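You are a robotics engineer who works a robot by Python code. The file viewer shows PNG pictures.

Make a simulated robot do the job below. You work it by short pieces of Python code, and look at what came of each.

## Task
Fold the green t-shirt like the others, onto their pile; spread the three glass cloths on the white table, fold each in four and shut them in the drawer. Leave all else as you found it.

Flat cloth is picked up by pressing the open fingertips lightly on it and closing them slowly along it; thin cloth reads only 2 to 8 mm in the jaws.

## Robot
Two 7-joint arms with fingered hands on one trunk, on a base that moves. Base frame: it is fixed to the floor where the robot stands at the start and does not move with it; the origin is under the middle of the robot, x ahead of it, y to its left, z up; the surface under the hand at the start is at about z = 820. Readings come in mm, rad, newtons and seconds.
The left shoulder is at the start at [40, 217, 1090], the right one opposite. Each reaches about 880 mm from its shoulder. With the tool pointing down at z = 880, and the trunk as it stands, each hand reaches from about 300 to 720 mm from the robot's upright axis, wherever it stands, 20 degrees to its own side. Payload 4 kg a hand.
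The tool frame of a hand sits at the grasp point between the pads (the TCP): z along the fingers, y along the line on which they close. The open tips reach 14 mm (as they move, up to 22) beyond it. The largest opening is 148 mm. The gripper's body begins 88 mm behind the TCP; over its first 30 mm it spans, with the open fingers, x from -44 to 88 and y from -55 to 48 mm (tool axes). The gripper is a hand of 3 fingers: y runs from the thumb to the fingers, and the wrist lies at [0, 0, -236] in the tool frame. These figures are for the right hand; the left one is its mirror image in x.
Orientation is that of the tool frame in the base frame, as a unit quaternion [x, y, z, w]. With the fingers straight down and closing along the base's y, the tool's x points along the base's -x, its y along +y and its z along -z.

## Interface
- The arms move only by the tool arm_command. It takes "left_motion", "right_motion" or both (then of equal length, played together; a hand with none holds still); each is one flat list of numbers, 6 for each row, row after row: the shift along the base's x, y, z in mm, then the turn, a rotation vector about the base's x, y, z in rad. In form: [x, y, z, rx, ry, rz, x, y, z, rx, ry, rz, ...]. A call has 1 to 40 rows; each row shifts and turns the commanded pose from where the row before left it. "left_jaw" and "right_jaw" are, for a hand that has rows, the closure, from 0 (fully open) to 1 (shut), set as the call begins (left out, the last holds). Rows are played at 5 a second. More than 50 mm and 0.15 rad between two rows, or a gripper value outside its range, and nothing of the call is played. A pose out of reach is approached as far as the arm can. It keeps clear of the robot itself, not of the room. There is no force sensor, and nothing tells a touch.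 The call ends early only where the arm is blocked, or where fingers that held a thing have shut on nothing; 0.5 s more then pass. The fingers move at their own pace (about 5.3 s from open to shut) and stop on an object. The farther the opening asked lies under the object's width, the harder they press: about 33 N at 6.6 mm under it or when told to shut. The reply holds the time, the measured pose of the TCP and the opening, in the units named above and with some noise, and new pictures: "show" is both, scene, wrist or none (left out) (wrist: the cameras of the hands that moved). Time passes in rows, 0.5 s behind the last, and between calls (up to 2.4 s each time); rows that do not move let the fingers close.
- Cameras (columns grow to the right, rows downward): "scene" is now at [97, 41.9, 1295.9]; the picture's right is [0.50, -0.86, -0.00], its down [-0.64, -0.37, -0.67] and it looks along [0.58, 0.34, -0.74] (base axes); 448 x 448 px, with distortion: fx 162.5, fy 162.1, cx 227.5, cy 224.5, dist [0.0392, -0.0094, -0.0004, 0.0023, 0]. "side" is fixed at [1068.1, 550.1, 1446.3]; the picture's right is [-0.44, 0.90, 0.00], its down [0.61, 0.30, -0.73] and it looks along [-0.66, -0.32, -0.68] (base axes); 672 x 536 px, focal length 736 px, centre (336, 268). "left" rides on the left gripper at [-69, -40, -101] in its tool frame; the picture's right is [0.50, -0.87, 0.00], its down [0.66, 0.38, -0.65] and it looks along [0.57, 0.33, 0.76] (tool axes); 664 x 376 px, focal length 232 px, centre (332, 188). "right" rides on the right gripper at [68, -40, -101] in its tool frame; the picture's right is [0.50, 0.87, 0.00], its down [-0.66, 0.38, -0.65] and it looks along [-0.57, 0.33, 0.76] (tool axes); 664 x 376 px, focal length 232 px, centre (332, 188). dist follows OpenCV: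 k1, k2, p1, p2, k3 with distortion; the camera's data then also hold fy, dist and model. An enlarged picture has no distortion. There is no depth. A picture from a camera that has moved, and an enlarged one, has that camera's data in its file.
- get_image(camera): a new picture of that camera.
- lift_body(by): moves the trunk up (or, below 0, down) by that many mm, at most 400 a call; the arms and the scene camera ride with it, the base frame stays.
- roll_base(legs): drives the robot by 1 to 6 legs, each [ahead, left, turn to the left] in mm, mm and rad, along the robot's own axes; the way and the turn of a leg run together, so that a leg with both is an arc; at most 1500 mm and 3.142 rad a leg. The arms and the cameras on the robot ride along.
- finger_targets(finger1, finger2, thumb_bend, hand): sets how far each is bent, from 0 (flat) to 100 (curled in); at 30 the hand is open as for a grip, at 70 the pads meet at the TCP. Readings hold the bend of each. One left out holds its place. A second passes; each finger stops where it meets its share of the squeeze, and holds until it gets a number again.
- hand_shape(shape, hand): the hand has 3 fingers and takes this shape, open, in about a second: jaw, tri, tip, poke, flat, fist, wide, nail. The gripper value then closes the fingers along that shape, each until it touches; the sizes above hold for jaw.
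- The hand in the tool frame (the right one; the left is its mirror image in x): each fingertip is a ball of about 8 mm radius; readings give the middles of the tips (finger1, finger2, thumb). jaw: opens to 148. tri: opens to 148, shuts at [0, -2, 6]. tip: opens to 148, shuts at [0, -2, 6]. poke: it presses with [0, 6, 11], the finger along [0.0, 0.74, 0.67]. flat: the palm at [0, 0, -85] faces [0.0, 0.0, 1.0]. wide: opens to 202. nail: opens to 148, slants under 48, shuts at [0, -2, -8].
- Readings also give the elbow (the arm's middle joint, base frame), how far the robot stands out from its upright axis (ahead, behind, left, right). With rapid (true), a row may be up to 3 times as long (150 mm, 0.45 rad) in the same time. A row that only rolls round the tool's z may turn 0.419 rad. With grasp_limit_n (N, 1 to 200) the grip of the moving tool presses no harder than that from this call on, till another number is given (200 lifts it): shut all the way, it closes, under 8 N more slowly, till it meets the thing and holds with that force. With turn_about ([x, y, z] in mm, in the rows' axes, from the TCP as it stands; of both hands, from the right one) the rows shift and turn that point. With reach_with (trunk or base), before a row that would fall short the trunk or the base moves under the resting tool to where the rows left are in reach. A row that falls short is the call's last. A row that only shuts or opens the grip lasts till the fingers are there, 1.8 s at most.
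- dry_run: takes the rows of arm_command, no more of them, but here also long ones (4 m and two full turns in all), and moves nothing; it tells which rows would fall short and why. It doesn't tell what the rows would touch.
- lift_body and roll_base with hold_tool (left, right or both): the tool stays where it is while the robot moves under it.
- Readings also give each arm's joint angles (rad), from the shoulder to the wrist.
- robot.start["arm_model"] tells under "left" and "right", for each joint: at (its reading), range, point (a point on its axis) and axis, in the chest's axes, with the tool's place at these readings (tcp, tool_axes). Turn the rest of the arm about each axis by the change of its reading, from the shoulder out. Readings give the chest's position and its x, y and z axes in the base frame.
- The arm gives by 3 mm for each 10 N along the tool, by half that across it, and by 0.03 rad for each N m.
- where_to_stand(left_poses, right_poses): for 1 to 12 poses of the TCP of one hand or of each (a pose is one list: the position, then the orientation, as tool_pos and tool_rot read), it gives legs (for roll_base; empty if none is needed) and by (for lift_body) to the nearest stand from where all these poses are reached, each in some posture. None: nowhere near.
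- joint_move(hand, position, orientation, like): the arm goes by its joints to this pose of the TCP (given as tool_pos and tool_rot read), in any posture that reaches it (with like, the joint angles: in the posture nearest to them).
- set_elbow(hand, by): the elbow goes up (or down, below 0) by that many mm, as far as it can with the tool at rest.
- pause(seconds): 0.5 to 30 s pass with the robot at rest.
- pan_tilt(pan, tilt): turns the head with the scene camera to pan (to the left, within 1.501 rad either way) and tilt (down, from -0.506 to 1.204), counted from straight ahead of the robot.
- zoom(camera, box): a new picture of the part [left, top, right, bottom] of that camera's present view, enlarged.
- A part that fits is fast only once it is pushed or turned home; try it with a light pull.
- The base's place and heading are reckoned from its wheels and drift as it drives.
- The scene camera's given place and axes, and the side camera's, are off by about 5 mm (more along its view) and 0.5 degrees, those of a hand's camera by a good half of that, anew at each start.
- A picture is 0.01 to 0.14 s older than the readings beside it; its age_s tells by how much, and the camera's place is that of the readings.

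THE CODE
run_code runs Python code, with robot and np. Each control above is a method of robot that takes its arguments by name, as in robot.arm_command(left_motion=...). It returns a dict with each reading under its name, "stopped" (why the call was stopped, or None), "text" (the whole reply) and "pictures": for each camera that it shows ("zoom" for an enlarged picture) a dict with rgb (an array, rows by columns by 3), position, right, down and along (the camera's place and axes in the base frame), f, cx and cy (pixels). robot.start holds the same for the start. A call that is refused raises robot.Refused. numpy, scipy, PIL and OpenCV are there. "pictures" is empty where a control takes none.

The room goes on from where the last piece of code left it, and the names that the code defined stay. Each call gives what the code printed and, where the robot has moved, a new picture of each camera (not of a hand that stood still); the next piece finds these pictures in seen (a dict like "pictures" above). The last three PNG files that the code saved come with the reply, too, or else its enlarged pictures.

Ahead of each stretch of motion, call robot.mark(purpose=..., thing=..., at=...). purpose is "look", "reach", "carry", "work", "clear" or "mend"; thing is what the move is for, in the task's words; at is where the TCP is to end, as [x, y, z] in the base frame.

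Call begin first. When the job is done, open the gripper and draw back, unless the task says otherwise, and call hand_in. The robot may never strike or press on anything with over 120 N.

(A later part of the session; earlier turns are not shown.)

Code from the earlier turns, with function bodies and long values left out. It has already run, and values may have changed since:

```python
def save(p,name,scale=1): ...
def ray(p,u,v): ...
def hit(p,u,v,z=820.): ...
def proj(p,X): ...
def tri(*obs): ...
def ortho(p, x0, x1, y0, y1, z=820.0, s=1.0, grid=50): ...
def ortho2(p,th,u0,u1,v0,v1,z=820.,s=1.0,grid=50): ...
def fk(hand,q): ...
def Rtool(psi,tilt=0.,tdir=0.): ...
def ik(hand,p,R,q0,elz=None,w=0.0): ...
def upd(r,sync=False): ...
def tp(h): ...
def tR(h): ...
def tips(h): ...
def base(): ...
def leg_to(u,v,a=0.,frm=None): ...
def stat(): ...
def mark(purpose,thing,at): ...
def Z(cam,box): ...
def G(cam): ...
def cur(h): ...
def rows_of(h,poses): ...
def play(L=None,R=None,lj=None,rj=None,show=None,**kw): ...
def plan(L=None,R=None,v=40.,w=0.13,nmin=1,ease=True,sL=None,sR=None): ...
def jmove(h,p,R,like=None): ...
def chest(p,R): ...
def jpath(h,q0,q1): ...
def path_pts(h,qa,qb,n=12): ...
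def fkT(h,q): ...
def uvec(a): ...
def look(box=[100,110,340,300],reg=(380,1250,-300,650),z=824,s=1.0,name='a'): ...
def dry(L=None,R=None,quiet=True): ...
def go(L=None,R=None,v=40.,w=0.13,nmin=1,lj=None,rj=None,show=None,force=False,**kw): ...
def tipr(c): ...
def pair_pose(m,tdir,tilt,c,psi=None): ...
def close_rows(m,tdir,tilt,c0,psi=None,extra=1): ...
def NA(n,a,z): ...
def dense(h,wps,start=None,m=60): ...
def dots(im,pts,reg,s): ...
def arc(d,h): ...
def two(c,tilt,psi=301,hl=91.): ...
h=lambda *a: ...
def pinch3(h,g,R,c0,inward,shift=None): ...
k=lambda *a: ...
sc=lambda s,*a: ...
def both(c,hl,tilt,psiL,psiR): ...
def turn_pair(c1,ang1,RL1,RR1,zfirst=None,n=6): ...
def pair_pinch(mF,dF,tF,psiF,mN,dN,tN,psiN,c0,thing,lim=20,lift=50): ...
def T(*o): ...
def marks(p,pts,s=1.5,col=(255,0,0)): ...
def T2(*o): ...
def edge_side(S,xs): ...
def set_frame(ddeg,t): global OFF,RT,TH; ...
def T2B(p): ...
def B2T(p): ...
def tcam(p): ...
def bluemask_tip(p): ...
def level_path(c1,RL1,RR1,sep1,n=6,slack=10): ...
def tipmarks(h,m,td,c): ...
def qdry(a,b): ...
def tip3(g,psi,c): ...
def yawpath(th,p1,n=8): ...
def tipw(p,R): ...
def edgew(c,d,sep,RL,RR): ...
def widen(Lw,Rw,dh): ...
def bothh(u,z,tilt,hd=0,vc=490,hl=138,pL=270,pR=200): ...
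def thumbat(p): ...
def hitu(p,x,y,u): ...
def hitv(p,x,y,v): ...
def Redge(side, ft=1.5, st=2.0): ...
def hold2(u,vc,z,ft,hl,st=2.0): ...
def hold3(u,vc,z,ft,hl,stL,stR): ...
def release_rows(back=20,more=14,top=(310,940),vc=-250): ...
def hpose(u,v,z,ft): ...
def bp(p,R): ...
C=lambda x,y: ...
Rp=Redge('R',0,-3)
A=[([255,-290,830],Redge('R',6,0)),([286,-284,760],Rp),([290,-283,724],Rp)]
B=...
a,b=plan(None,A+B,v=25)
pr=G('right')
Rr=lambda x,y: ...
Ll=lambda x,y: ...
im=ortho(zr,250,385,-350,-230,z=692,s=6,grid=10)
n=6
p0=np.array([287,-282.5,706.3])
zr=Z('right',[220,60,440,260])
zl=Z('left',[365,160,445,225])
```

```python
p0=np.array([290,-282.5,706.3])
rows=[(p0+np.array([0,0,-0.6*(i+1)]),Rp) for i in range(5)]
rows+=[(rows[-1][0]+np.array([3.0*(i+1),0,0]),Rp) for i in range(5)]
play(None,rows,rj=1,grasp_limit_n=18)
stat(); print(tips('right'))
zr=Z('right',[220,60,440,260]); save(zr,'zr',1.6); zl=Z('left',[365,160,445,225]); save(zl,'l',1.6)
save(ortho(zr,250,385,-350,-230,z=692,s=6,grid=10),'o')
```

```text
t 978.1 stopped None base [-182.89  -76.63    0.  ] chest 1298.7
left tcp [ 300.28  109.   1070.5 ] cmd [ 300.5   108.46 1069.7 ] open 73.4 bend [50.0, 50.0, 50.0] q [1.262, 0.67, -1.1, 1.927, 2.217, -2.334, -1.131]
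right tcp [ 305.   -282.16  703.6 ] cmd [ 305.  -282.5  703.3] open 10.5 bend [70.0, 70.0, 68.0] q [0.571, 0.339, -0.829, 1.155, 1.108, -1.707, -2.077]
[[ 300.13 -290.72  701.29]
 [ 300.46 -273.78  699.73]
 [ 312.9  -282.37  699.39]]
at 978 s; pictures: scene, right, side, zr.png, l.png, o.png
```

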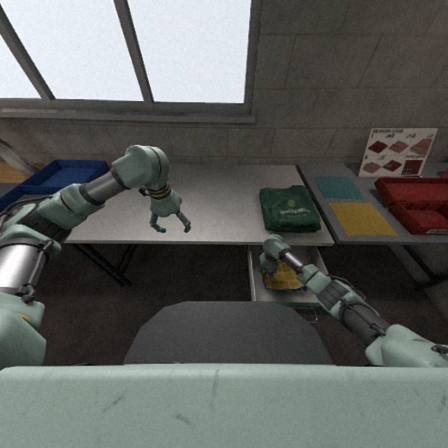

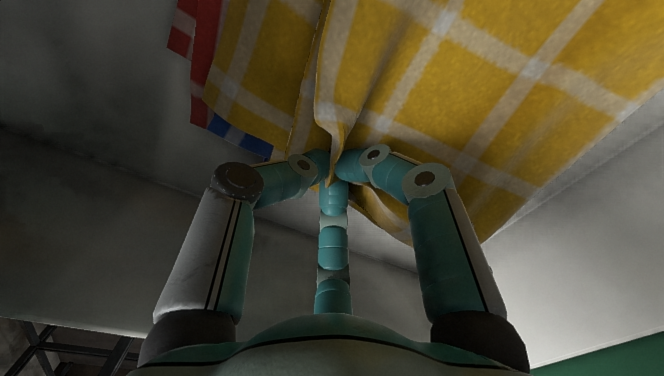

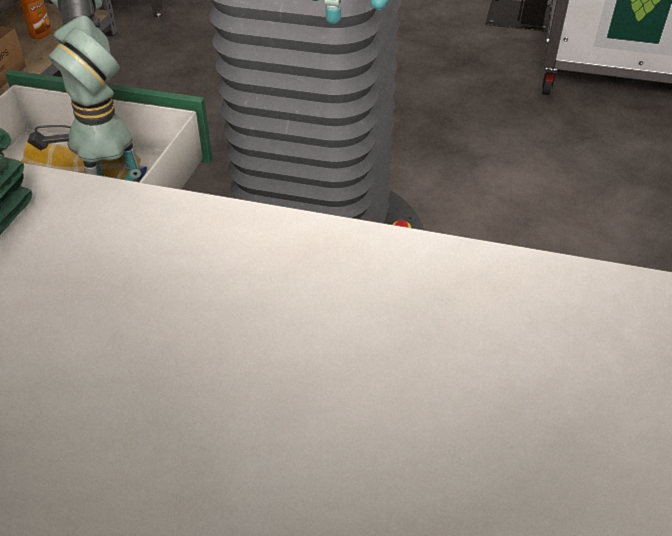

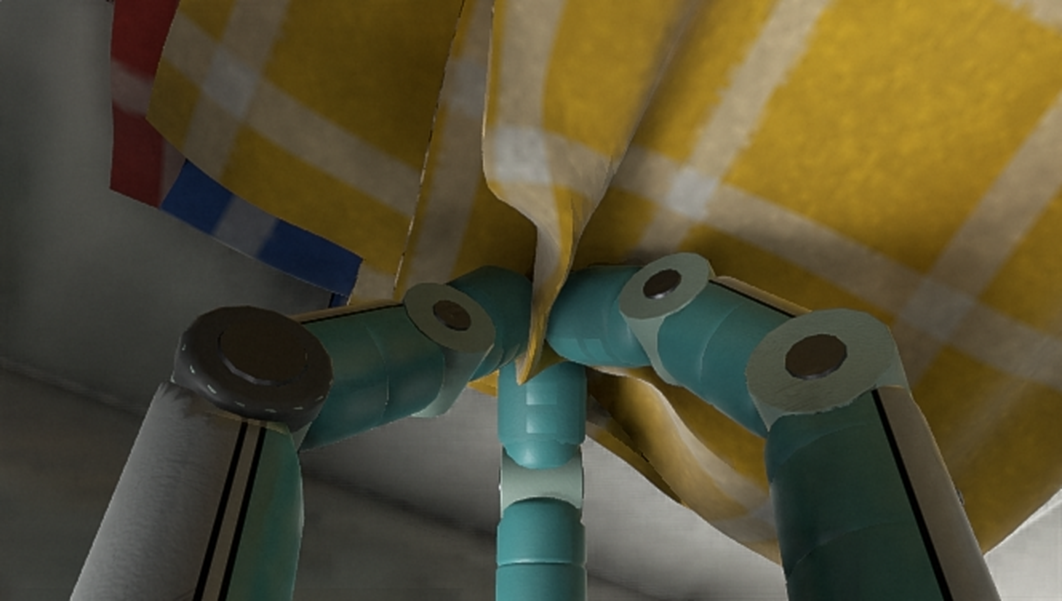

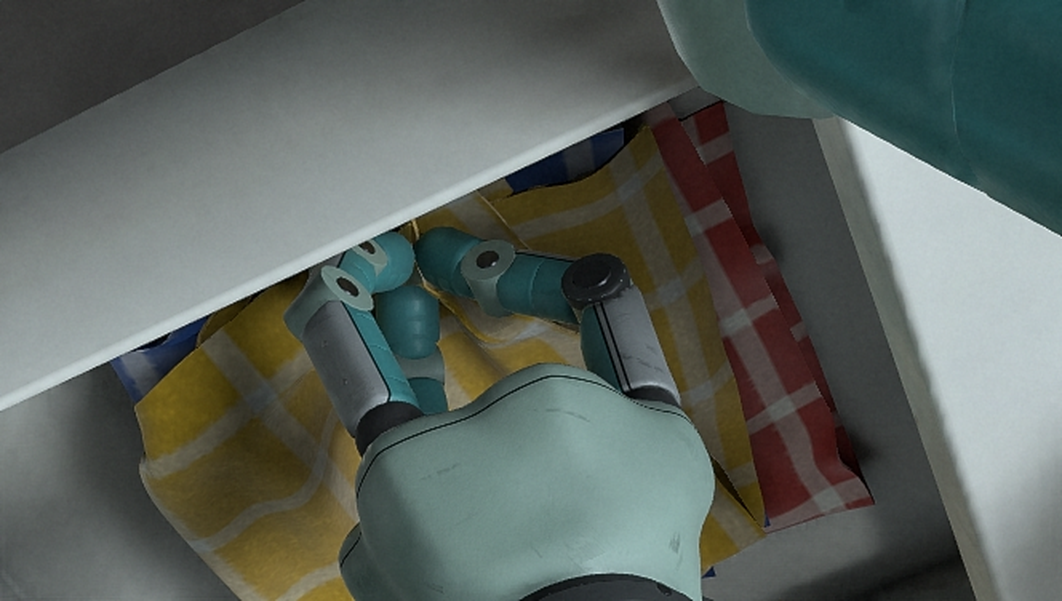

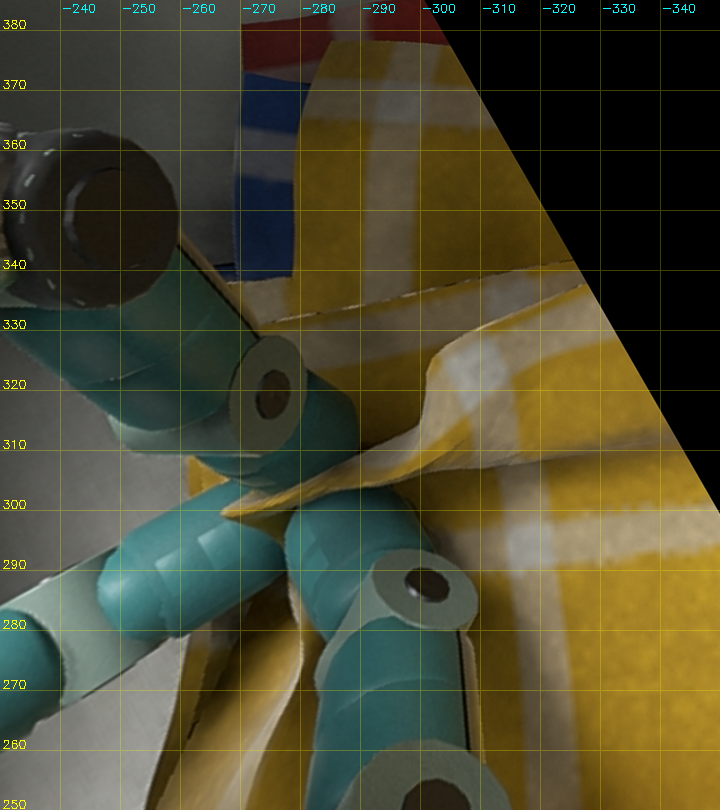

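```python
R1=Redge('R',4,-2); R2=Redge('R',13,0)
mark('mend','yellow glass cloth',[330,-283,714])
go(R=[tipw([307,-282.5,705],R1),tipw([324,-282,708],R2)],v=5,w=0.05)
p,_=cur('right'); n=6
play(None,[(p+np.array([9,0,0])*(i+1)/n,R2) for i in range(n)],rj=0.8)
stat(); print(tips('right'))
zr=Z('right',[220,60,440,260]); save(zr,'zr',1.6); zl=Z('left',[365,160,445,225]); save(zl,'l',1.6)
save(ortho(zr,250,400,-350,-230,z=692,s=6,grid=10),'o')
```

```text
t 981.7 stopped None base [-182.89  -76.63    0.  ] chest 1298.7
left tcp [ 300.38  108.98 1070.5 ] cmd [ 300.5   108.46 1069.7 ] open 73.4 bend [50.0, 50.0, 50.0] q [1.262, 0.67, -1.1, 1.927, 2.217, -2.334, -1.131]
right tcp [ 331.8  -282.06  714.6 ] cmd [ 331.65 -282.    713.85] open 30.5 bend [62.0, 62.0, 62.0] q [0.506, 0.41, -0.822, 1.309, 0.934, -1.48, -2.091]
[[ 321.38 -301.64  706.52]
 [ 320.77 -261.43  706.18]
 [ 355.67 -281.95  714.31]]
at 982 s; pictures: scene, right, side, zr.png, l.png, o.png
```

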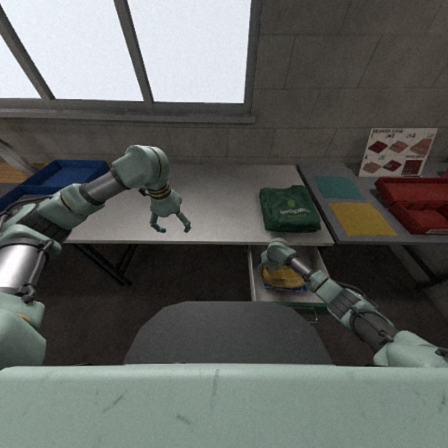

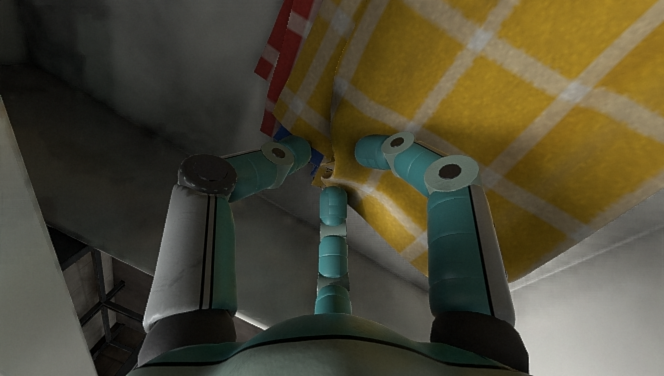

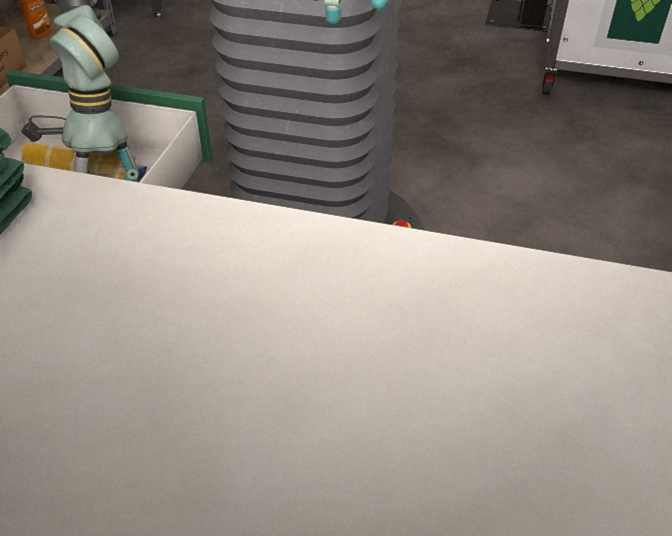

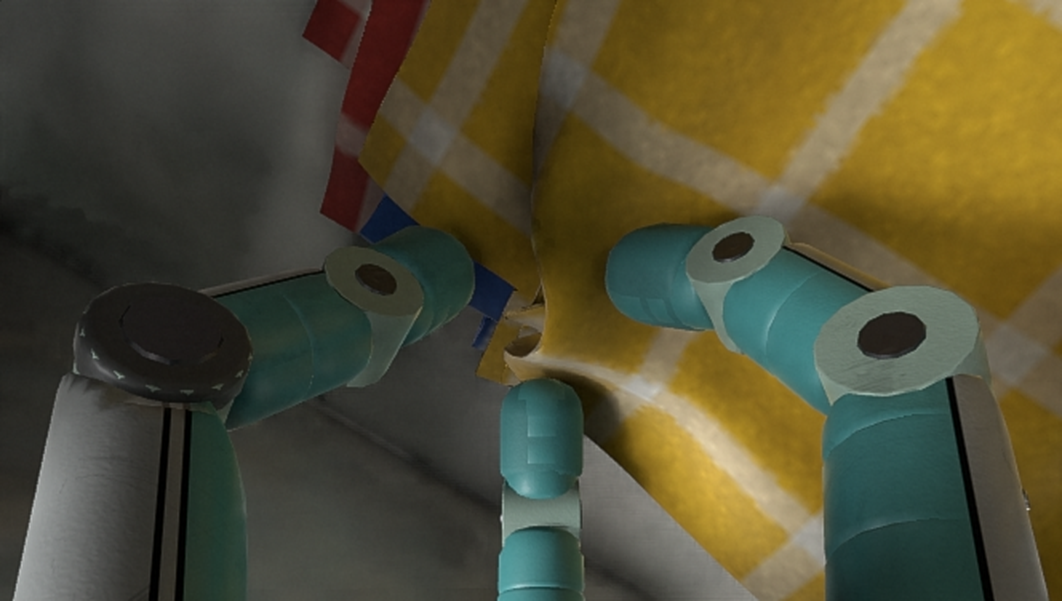

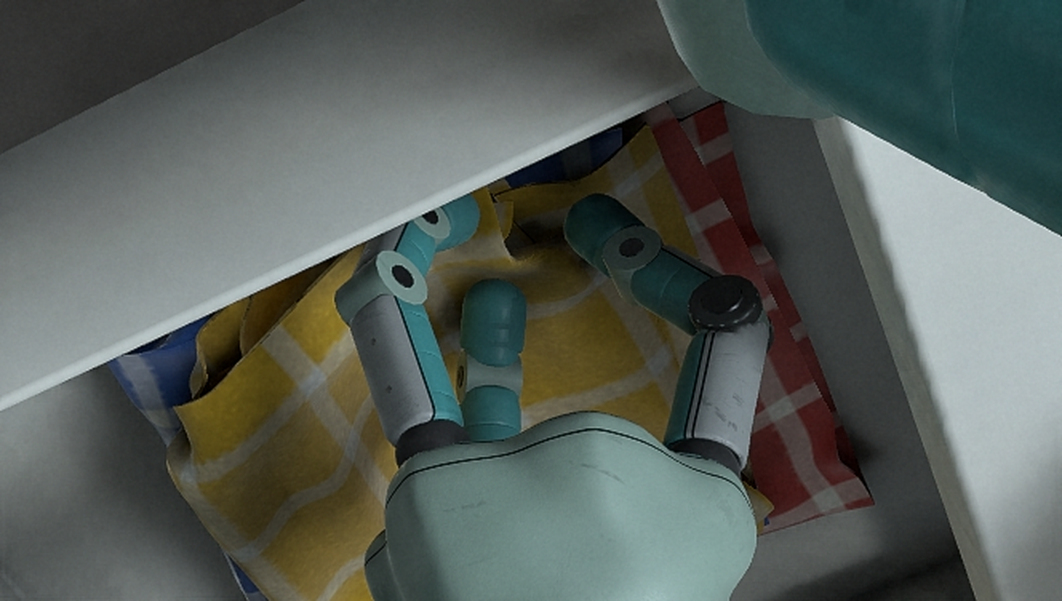

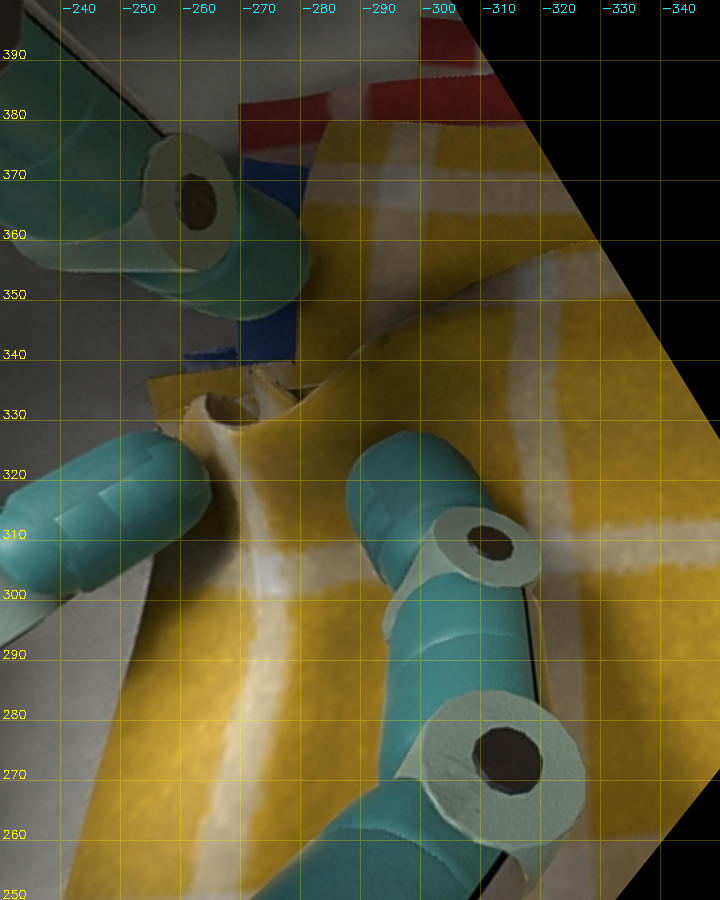

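```python
mark('clear','yellow glass cloth',[190,-385,865])
go(R=[tipw([328,-283,735],R2),([290,-310,810],R2),([190,-385,865],Redge('R',14,0))],v=30,rj=0.45)
stat()
zc=Z('scene',[252,250,318,302]); zr=Z('right',[150,0,400,200]); zl=Z('left',[345,160,455,255])
ims=[ortho(p,150,420,-520,-210,z=700,s=2.0) for p in (zc,zr,zl)]
save(np.concatenate(ims,1),'o'); save(zl,'l',1.6); save(zc,'c',2)
```

```text
t 984.1 stopped None base [-182.99  -76.61    0.  ] chest 1298.1
left tcp [ 300.43  108.06 1070.4 ] cmd [ 300.5   108.46 1069.7 ] open 73.4 bend [50.0, 50.0, 50.0] q [1.26, 0.668, -1.1, 1.92, 2.217, -2.334, -1.134]
right tcp [ 190.26 -385.14  865.4 ] cmd [ 190. -385.  865.] open 81.1 bend [48.0, 48.0, 48.0] q [0.229, 0.949, -0.616, 2.197, 1.297, -1.845, -1.702]
at 984 s; pictures: scene, right, side, o.png, l.png, c.png
```

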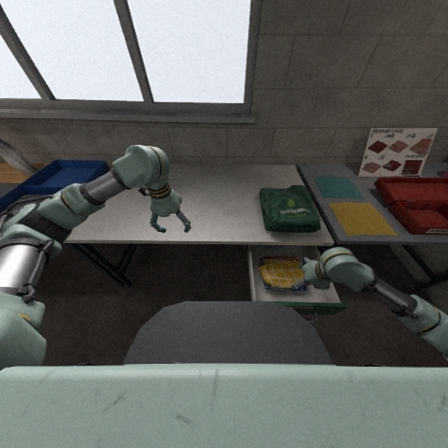

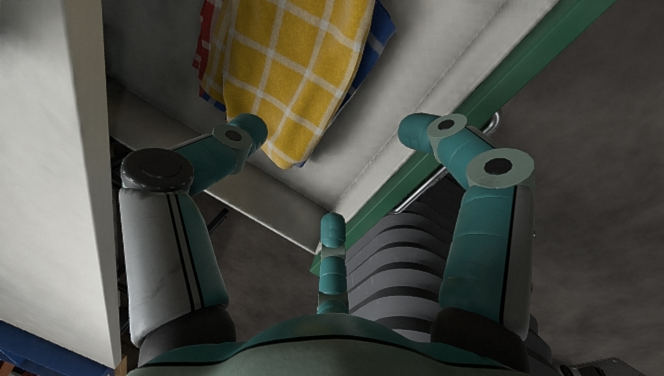

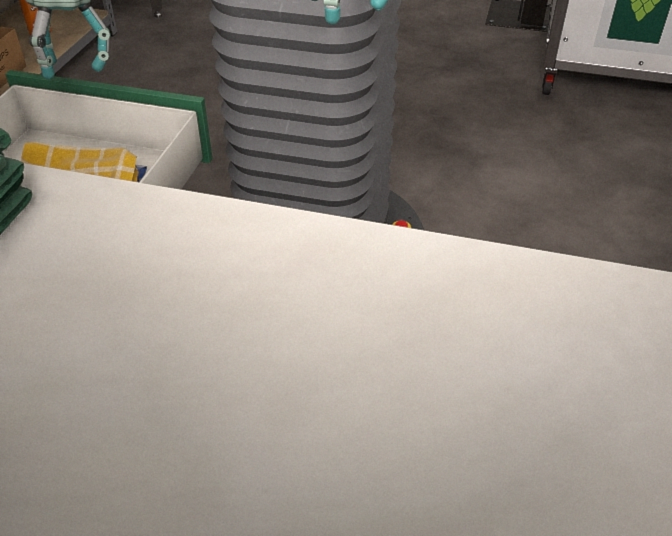

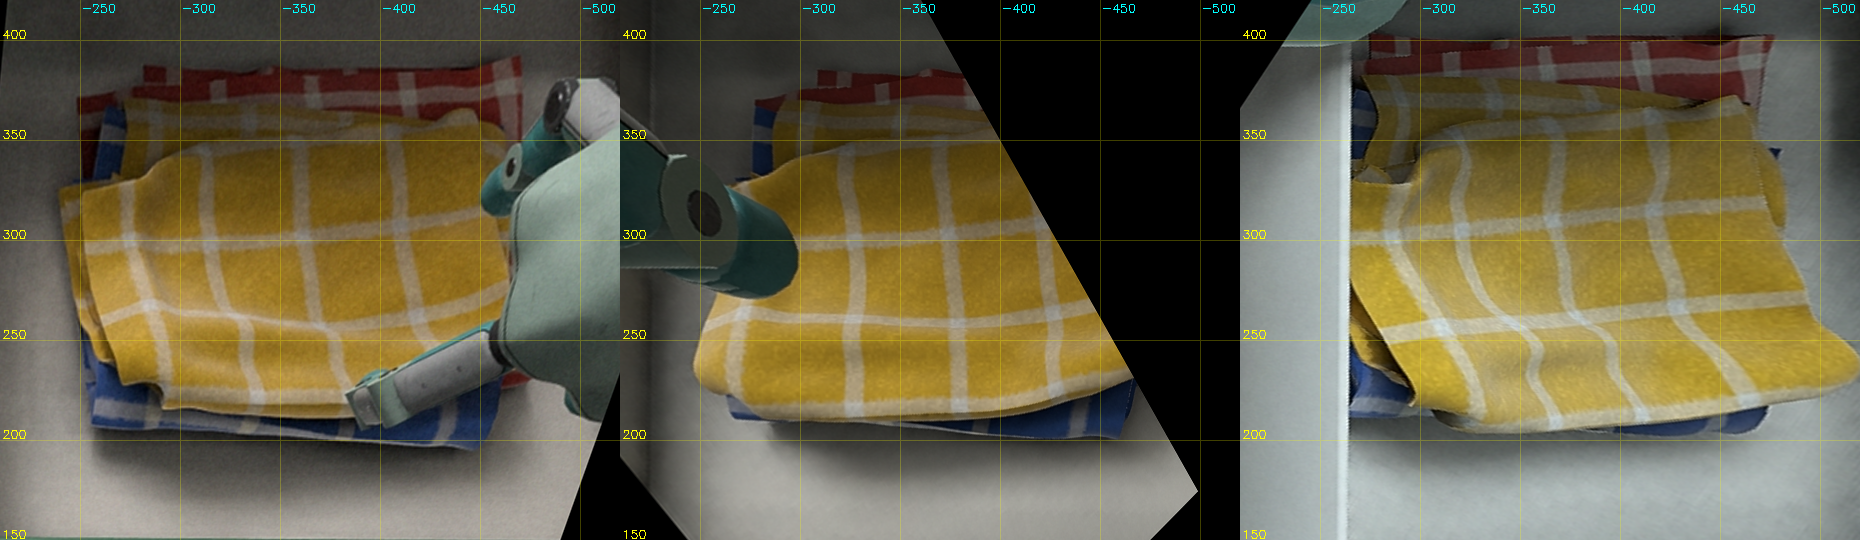

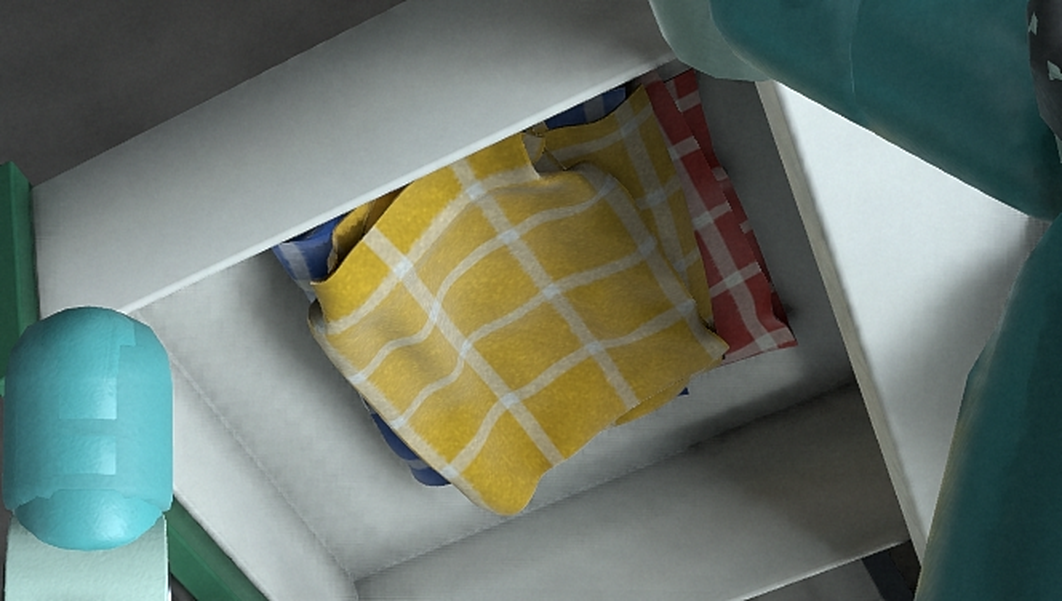

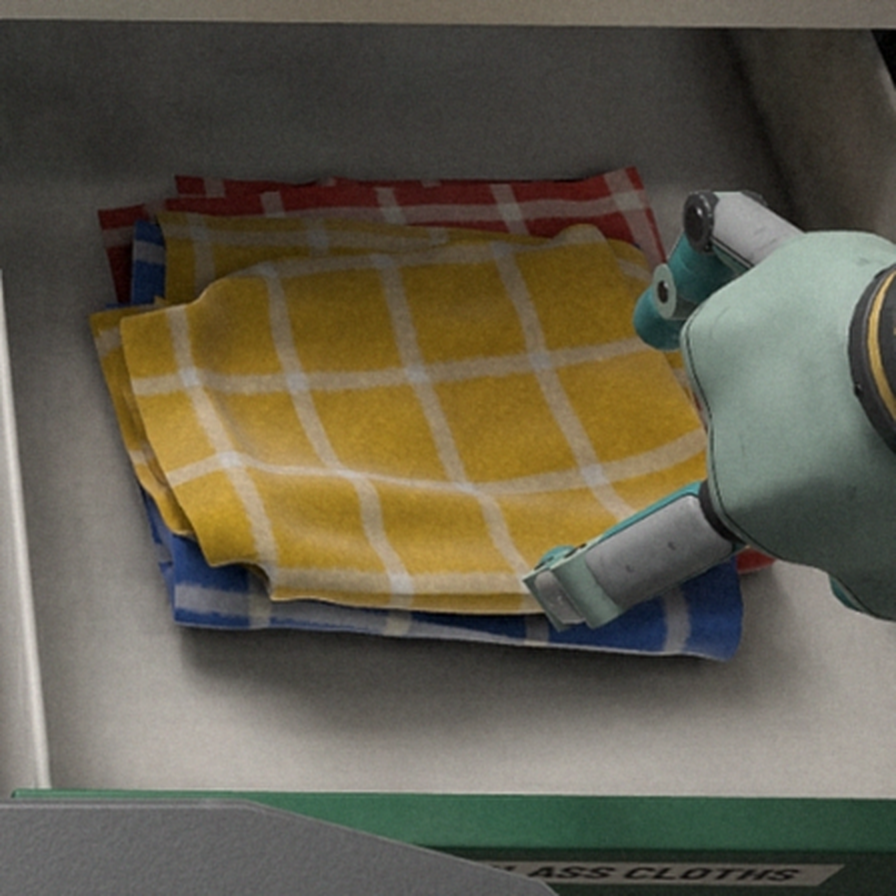

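```python
zh=Z('right',[370,90,530,230]); save(zh,'r',1.6); zc=Z('scene',[280,290,345,335]); save(zc,'c',2)
for ft0,vh in ((20,-385),(28,-385),(36,-385),(20,-400),(12,-385)):
    g=hpose(66,vh,727,ft0); R=g[1]
    W=[([100,vh,862],Rtool(180,min(ft0,16),0)),(g[0]-R[:,2]*75+[-10,0,10],R),g,hpose(200,vh,727,max(ft0,28)),hpose(366,vh,727,36)]
    a,b=plan(None,W,v=25); print(ft0,vh,len(b),dry(None,b))
```

```text
20 -385 25 True
28 -385 25 True
36 -385 26 True
20 -400 25 True
12 -385 24 True
at 984 s; pictures: scene, side, r.png, c.png
```

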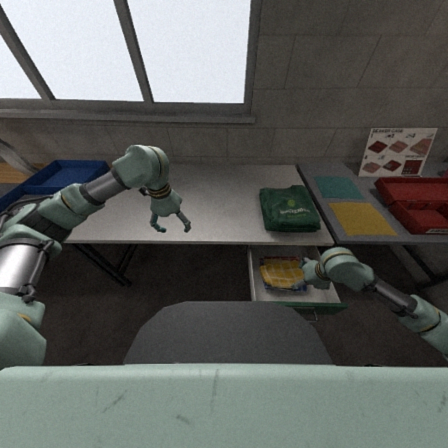

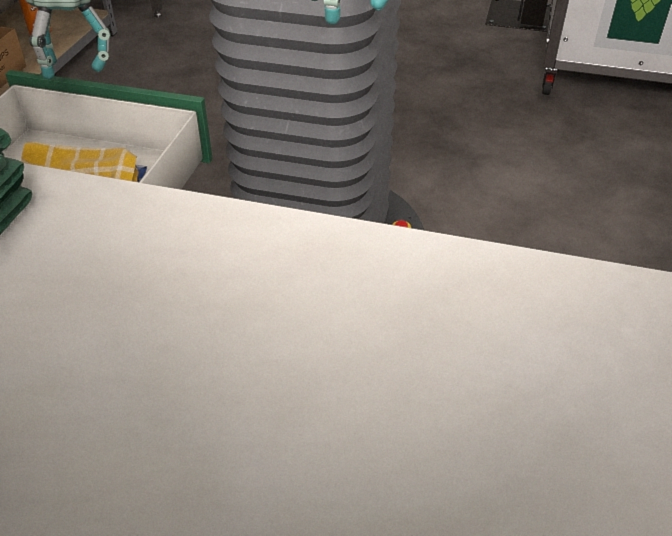

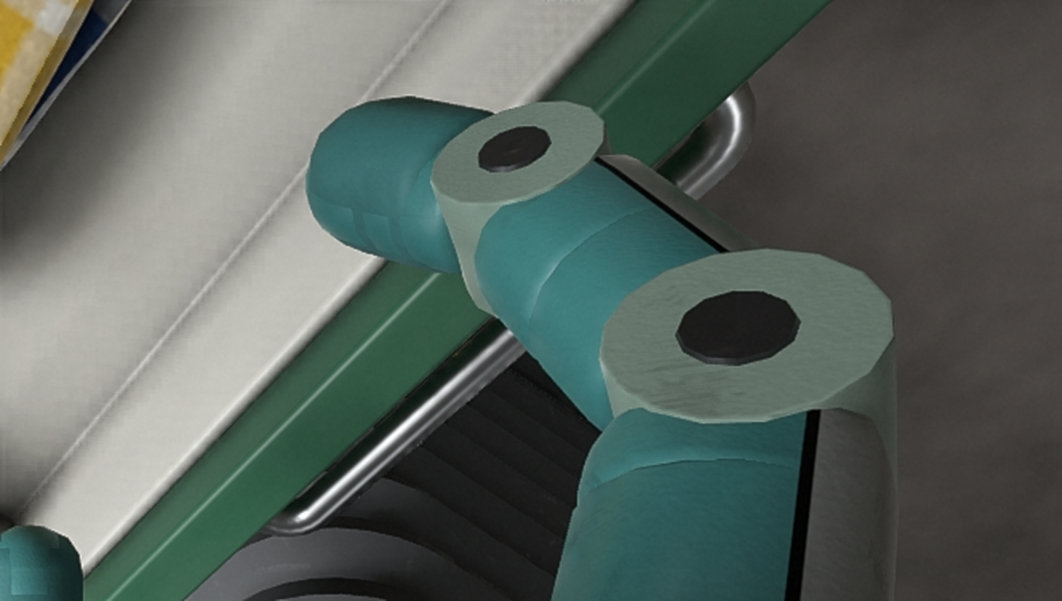

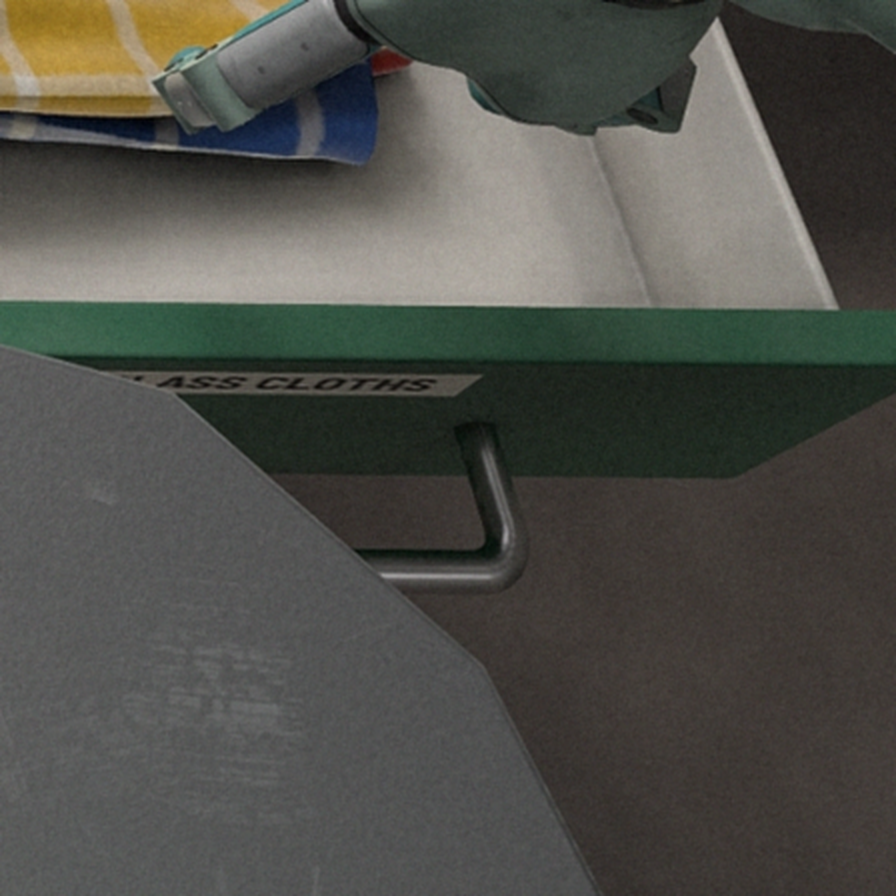

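```python
print('right corner',T2((zc,2,506,568),(zh,1.6,733,135)))
for z in (722,727,732):
    print(z,'scene bar',hit(zc,430/2,571/2,z).round(1),'hand bar',hit(zh,420/1.6,420/1.6,z).round(1),'left end',hit(zh,305/1.6,520/1.6,z).round(1))
for z in (787,792,797):
    print(z,'panel top front edge scene',hit(zc,500/2,362/2,z).round(1),'hand',hit(zh,400/1.6,405/1.6,z).round(1))
pl=G('left'); save(Z('left',[300,170,380,270]),'l',1.5)
pc=G('scene'); print('table edge',hit(pc,290,243,821), base())
```

```text
right corner (array([  70.7, -447.5,  716.2]), [1.4, 1.4])
722 scene bar [  69.4 -420.6  722. ] hand bar [  72.9 -351.   722. ] left end [  74.1 -303.3  722. ]
727 scene bar [  68.4 -418.4  727. ] hand bar [  75.5 -353.1  727. ] left end [  76.7 -306.3  727. ]
732 scene bar [  67.5 -416.2  732. ] hand bar [  78.1 -355.2  732. ] left end [  79.3 -309.4  732. ]
787 panel top front edge scene [ 109.9 -429.4  787. ] hand [ 112.5 -378.2  787. ]
792 panel top front edge scene [ 108.5 -427.   792. ] hand [ 114.9 -380.2  792. ]
797 panel top front edge scene [ 107.2 -424.5  797. ] hand [ 117.4 -382.3  797. ]
table edge [ 392.42 -388.97  821.  ] [-182.99  -76.61    0.  ]
at 984 s; pictures: l.png
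```

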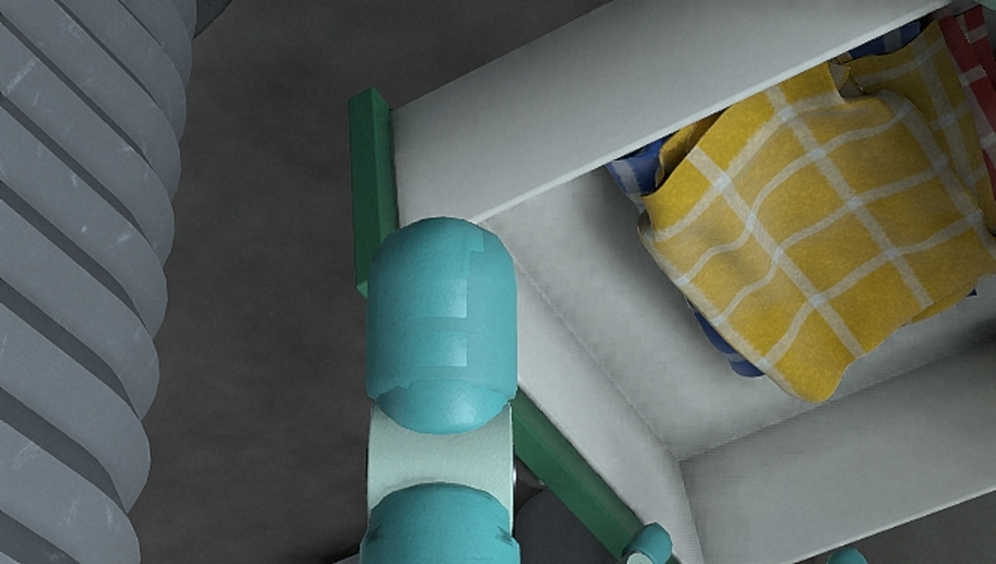

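```python
vh=-380
g=hpose(74,vh,727,36); Rg=g[1]
mark('reach','drawer',g[0])
W=[([105,vh,860],Rtool(180,18,0)),([45,vh,822],Rtool(180,30,0)),(g[0]-Rg[:,2]*45+[-4,0,0],Rg)]
go(R=W,v=26,rj=0.73)
stat(); print(tips('right'))
pr=G('right'); save(pr,'r',1.6)
zh2=Z('right',[200,20,480,260]); save(zh2,'zr',1.6)
```

```text
t 986.6 stopped None base [-182.89  -76.63    0.  ] chest 1299.1
left tcp [ 300.54  108.14 1070.4 ] cmd [ 300.5   108.46 1069.7 ] open 73.4 bend [50.0, 50.0, 50.0] q [1.257, 0.665, -1.098, 1.916, 2.213, -2.334, -1.138]
right tcp [  40.   -379.91  759.1 ] cmd [  40.28 -380.    758.55] open 39.2 bend [59.0, 59.0, 59.0] q [-0.553, 0.923, -0.641, 2.168, -0.136, -1.035, -1.555]
[[  31.92 -403.34  745.62]
 [  32.13 -356.34  746.  ]
 [  66.33 -379.95  770.48]]
at 987 s; pictures: scene, right, side, r.png, zr.png
```

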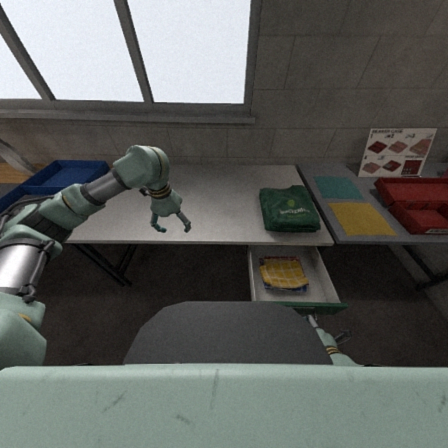

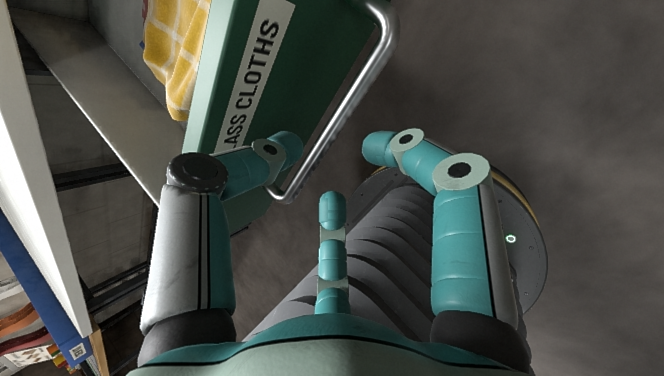

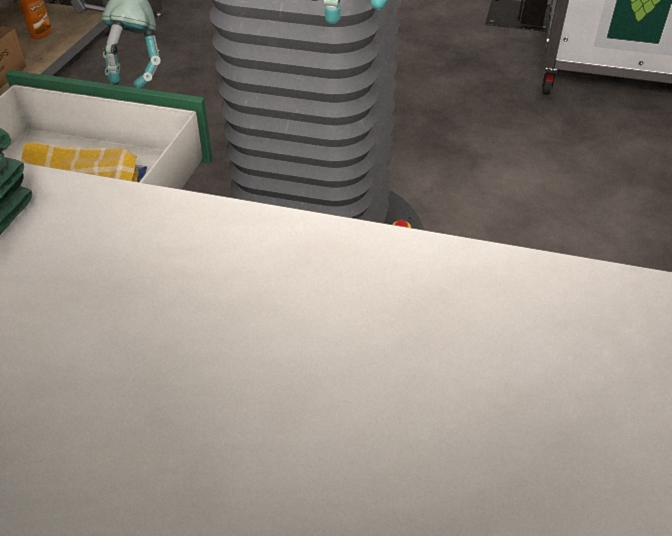

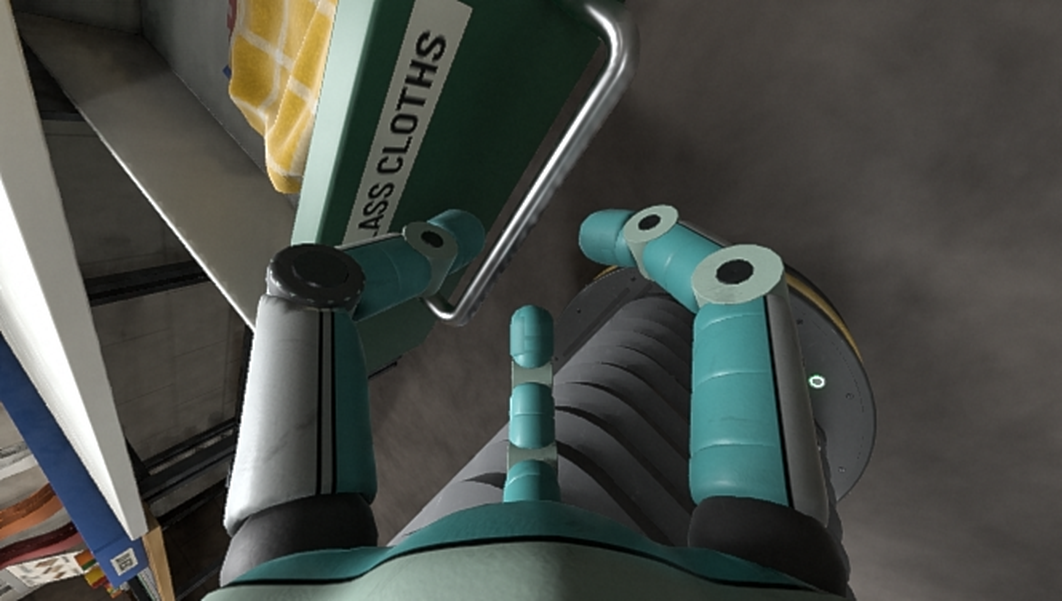

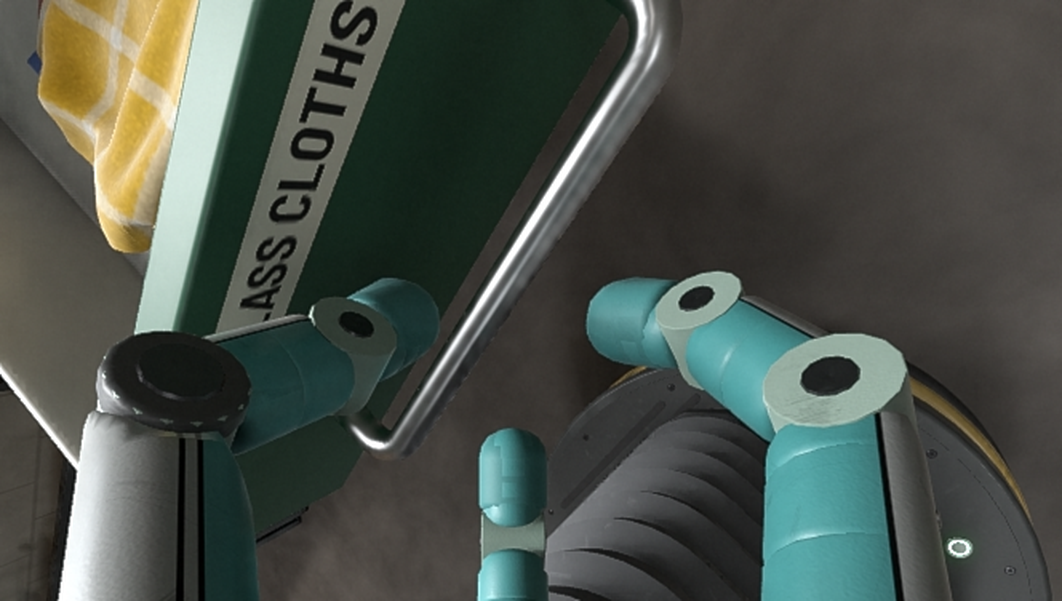

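```python
print('left end',T2((zh2,1.6,393,446),(zh,1.6,303,521)))
print('right end',T2((zh2,1.6,655,50),(zh,1.6,733,135)))
def bar_uz(p1,xy1,p2,xy2):
    o1,d1=ray(p1,*xy1); o2,d2=ray(p2,*xy2)
    A=np.array([[d1[0],-d2[0]],[d1[2],-d2[2]]]); t=np.linalg.solve(A,[o2[0]-o1[0],o2[2]-o1[2]])
    return (o1+t[0]*d1).round(1),(o2+t[1]*d2).round(1)
print('bar',bar_uz(zh2,(492/1.6,305/1.6),zh,(420/1.6,420/1.6)))
print('panel top front',bar_uz(zh2,(222/1.6,150/1.6),zh,(400/1.6,405/1.6)))
print('table edge',hit(pr,47/1.6,200/1.6,821),hit(pr,60/1.6,200/1.6,821))
save(Z('scene',[245,235,345,325]),'c',2)
```

```text
left end (array([  73.4, -301.9,  719.2]), [0.8, 0.8])
right end (array([  70.5, -447.2,  717.6]), [1.4, 1.4])
bar (array([  70.8, -371.4,  717.9]), array([  70.8, -349.4,  717.9]))
panel top front (array([ 110.7, -389.9,  783.4]), array([ 110.7, -376.7,  783.4]))
table edge [ 251.86 -253.56  821.  ] [ 230.5 -270.6  821. ]
at 987 s; pictures: c.png
```

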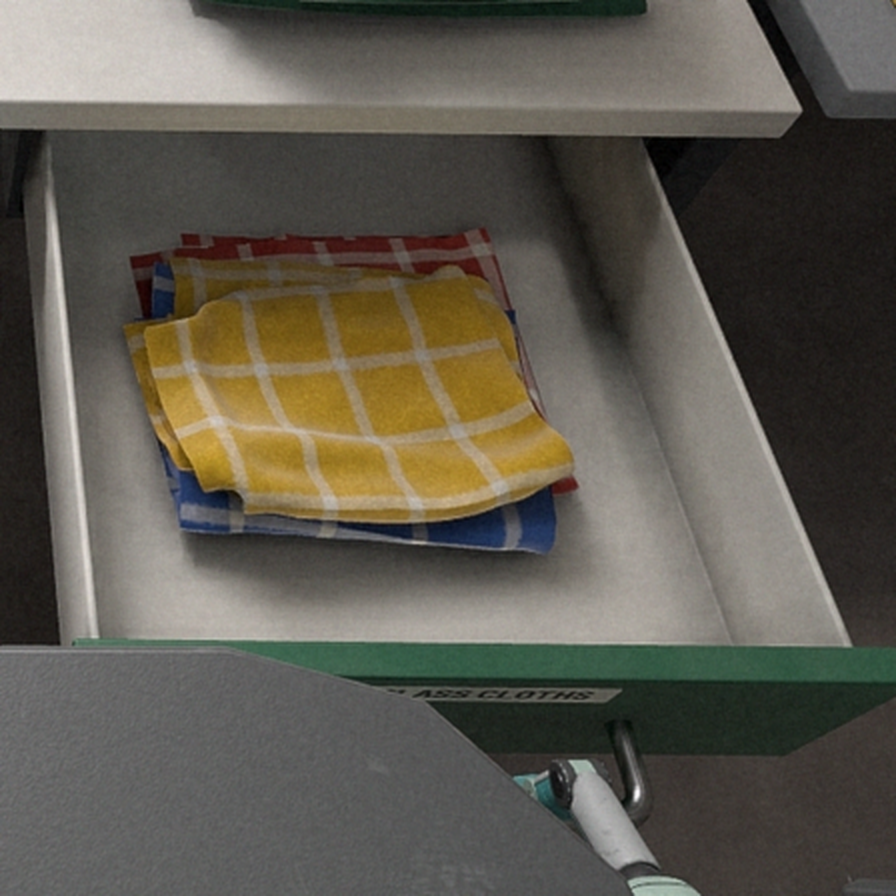

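```python
g=hpose(71,vh,720.5,36)
mark('reach','drawer',g[0])
go(R=[g],v=10)
save(Z('right',[240,70,430,250]),'z0',1.6)
play(None,[g]*8,rj=1,grasp_limit_n=18)
stat(); print(tips('right'))
save(Z('right',[240,70,430,250]),'z1',1.6)
```

```text
t 991.9 stopped None base [-182.89  -76.63    0.  ] chest 1299.1
left tcp [ 300.82  107.99 1070.3 ] cmd [ 300.5   108.46 1069.7 ] open 73.4 bend [50.0, 50.0, 50.0] q [1.258, 0.667, -1.098, 1.918, 2.213, -2.334, -1.136]
right tcp [  68.59 -380.01  714.1 ] cmd [  67.73 -380.    715.65] open 7.6 bend [71.0, 71.0, 65.0] q [-0.422, 0.852, -0.693, 1.981, -0.138, -0.93, -1.604]
[[  68.73 -385.72  708.65]
 [  69.54 -375.02  707.99]
 [  83.13 -379.88  718.06]]
at 992 s; pictures: scene, right, side, z0.png, z1.png
```

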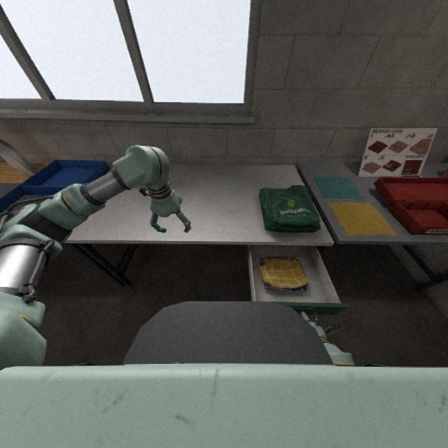

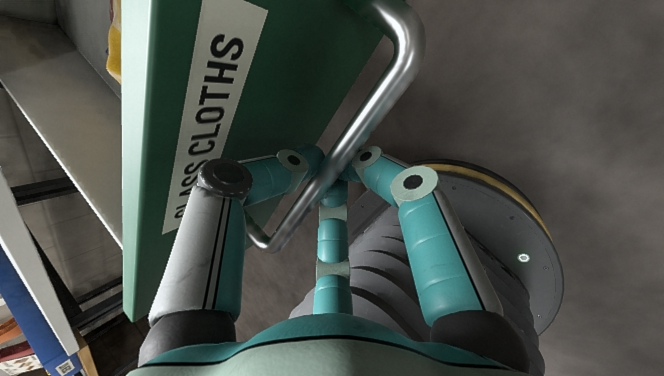

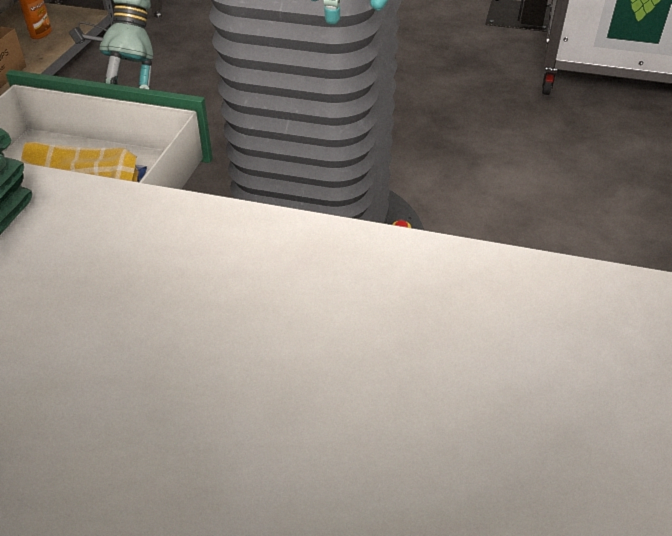

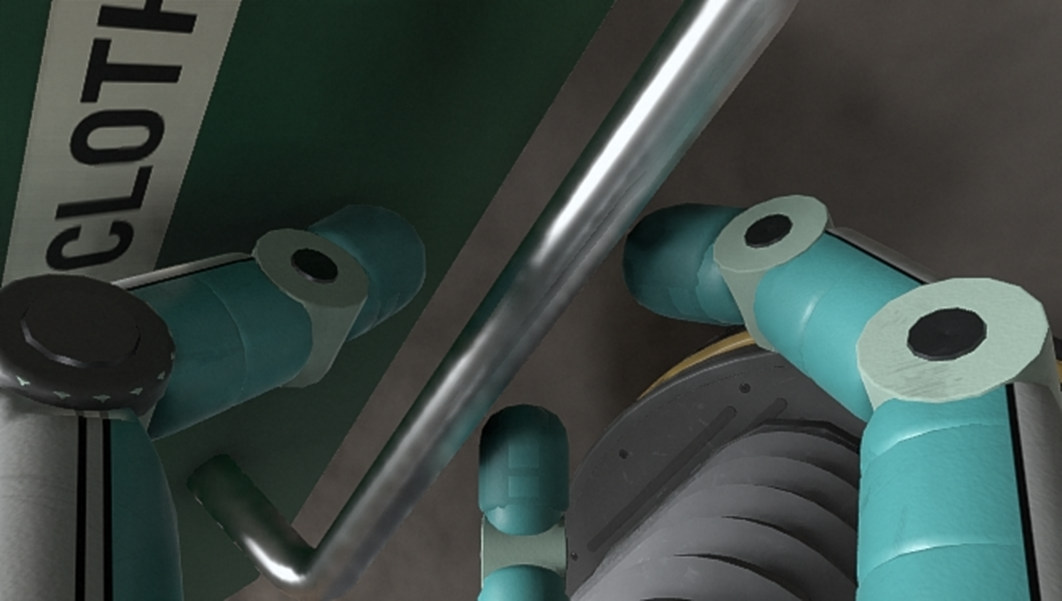

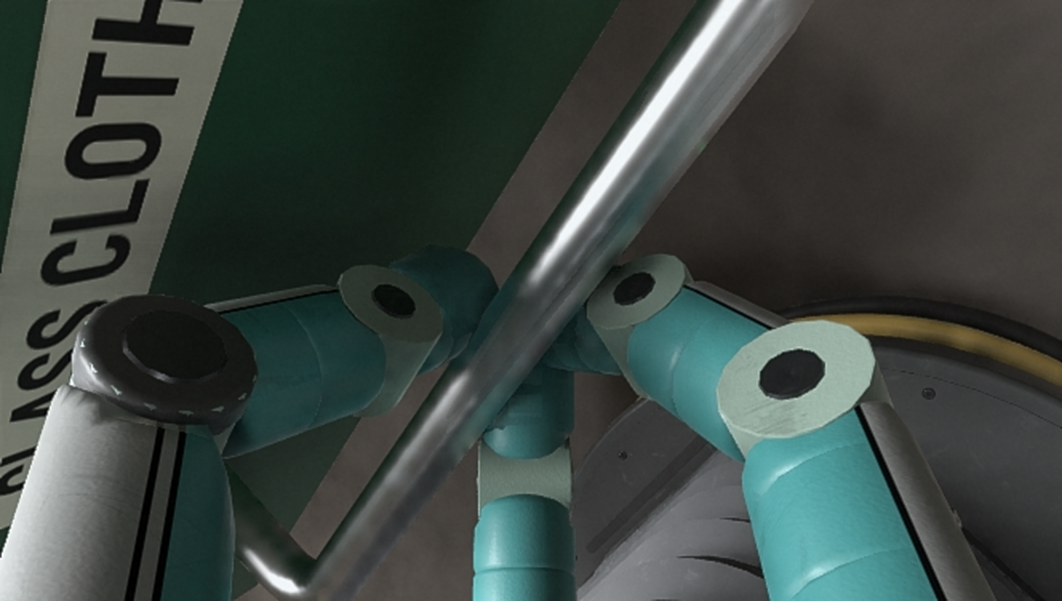

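```python
p,_=cur('right')
mark('work','drawer',[369,vh,717])
go(R=[([p[0]+40,vh,717],Rg),([p[0]+200,vh,717],Rg),([p[0]+282,vh,717],Rg)],v=15)
stat(); print(tips('right'))
pr=G('right'); save(pr,'r',1.6); save(Z('side',[0,90,200,240]),'s',1.3); save(Z('scene',[235,215,345,315]),'c',2)
```

```text
t 996.4 stopped None base [-182.89  -76.63    0.  ] chest 1298.9
left tcp [ 301.17  107.63 1070.1 ] cmd [ 300.5   108.46 1069.7 ] open 73.4 bend [50.0, 50.0, 50.0] q [1.26, 0.67, -1.1, 1.927, 2.217, -2.334, -1.131]
right tcp [ 348.83 -380.93  713.3 ] cmd [ 349.73 -380.    717.  ] open 6.4 bend [71.0, 71.0, 67.0] q [0.368, 0.661, -0.892, 1.395, 0.48, -0.848, -2.072]
[[ 348.93 -386.94  707.21]
 [ 349.94 -377.34  706.45]
 [ 358.05 -380.91  716.76]]
at 996 s; pictures: scene, right, side, r.png, s.png, c.png
```

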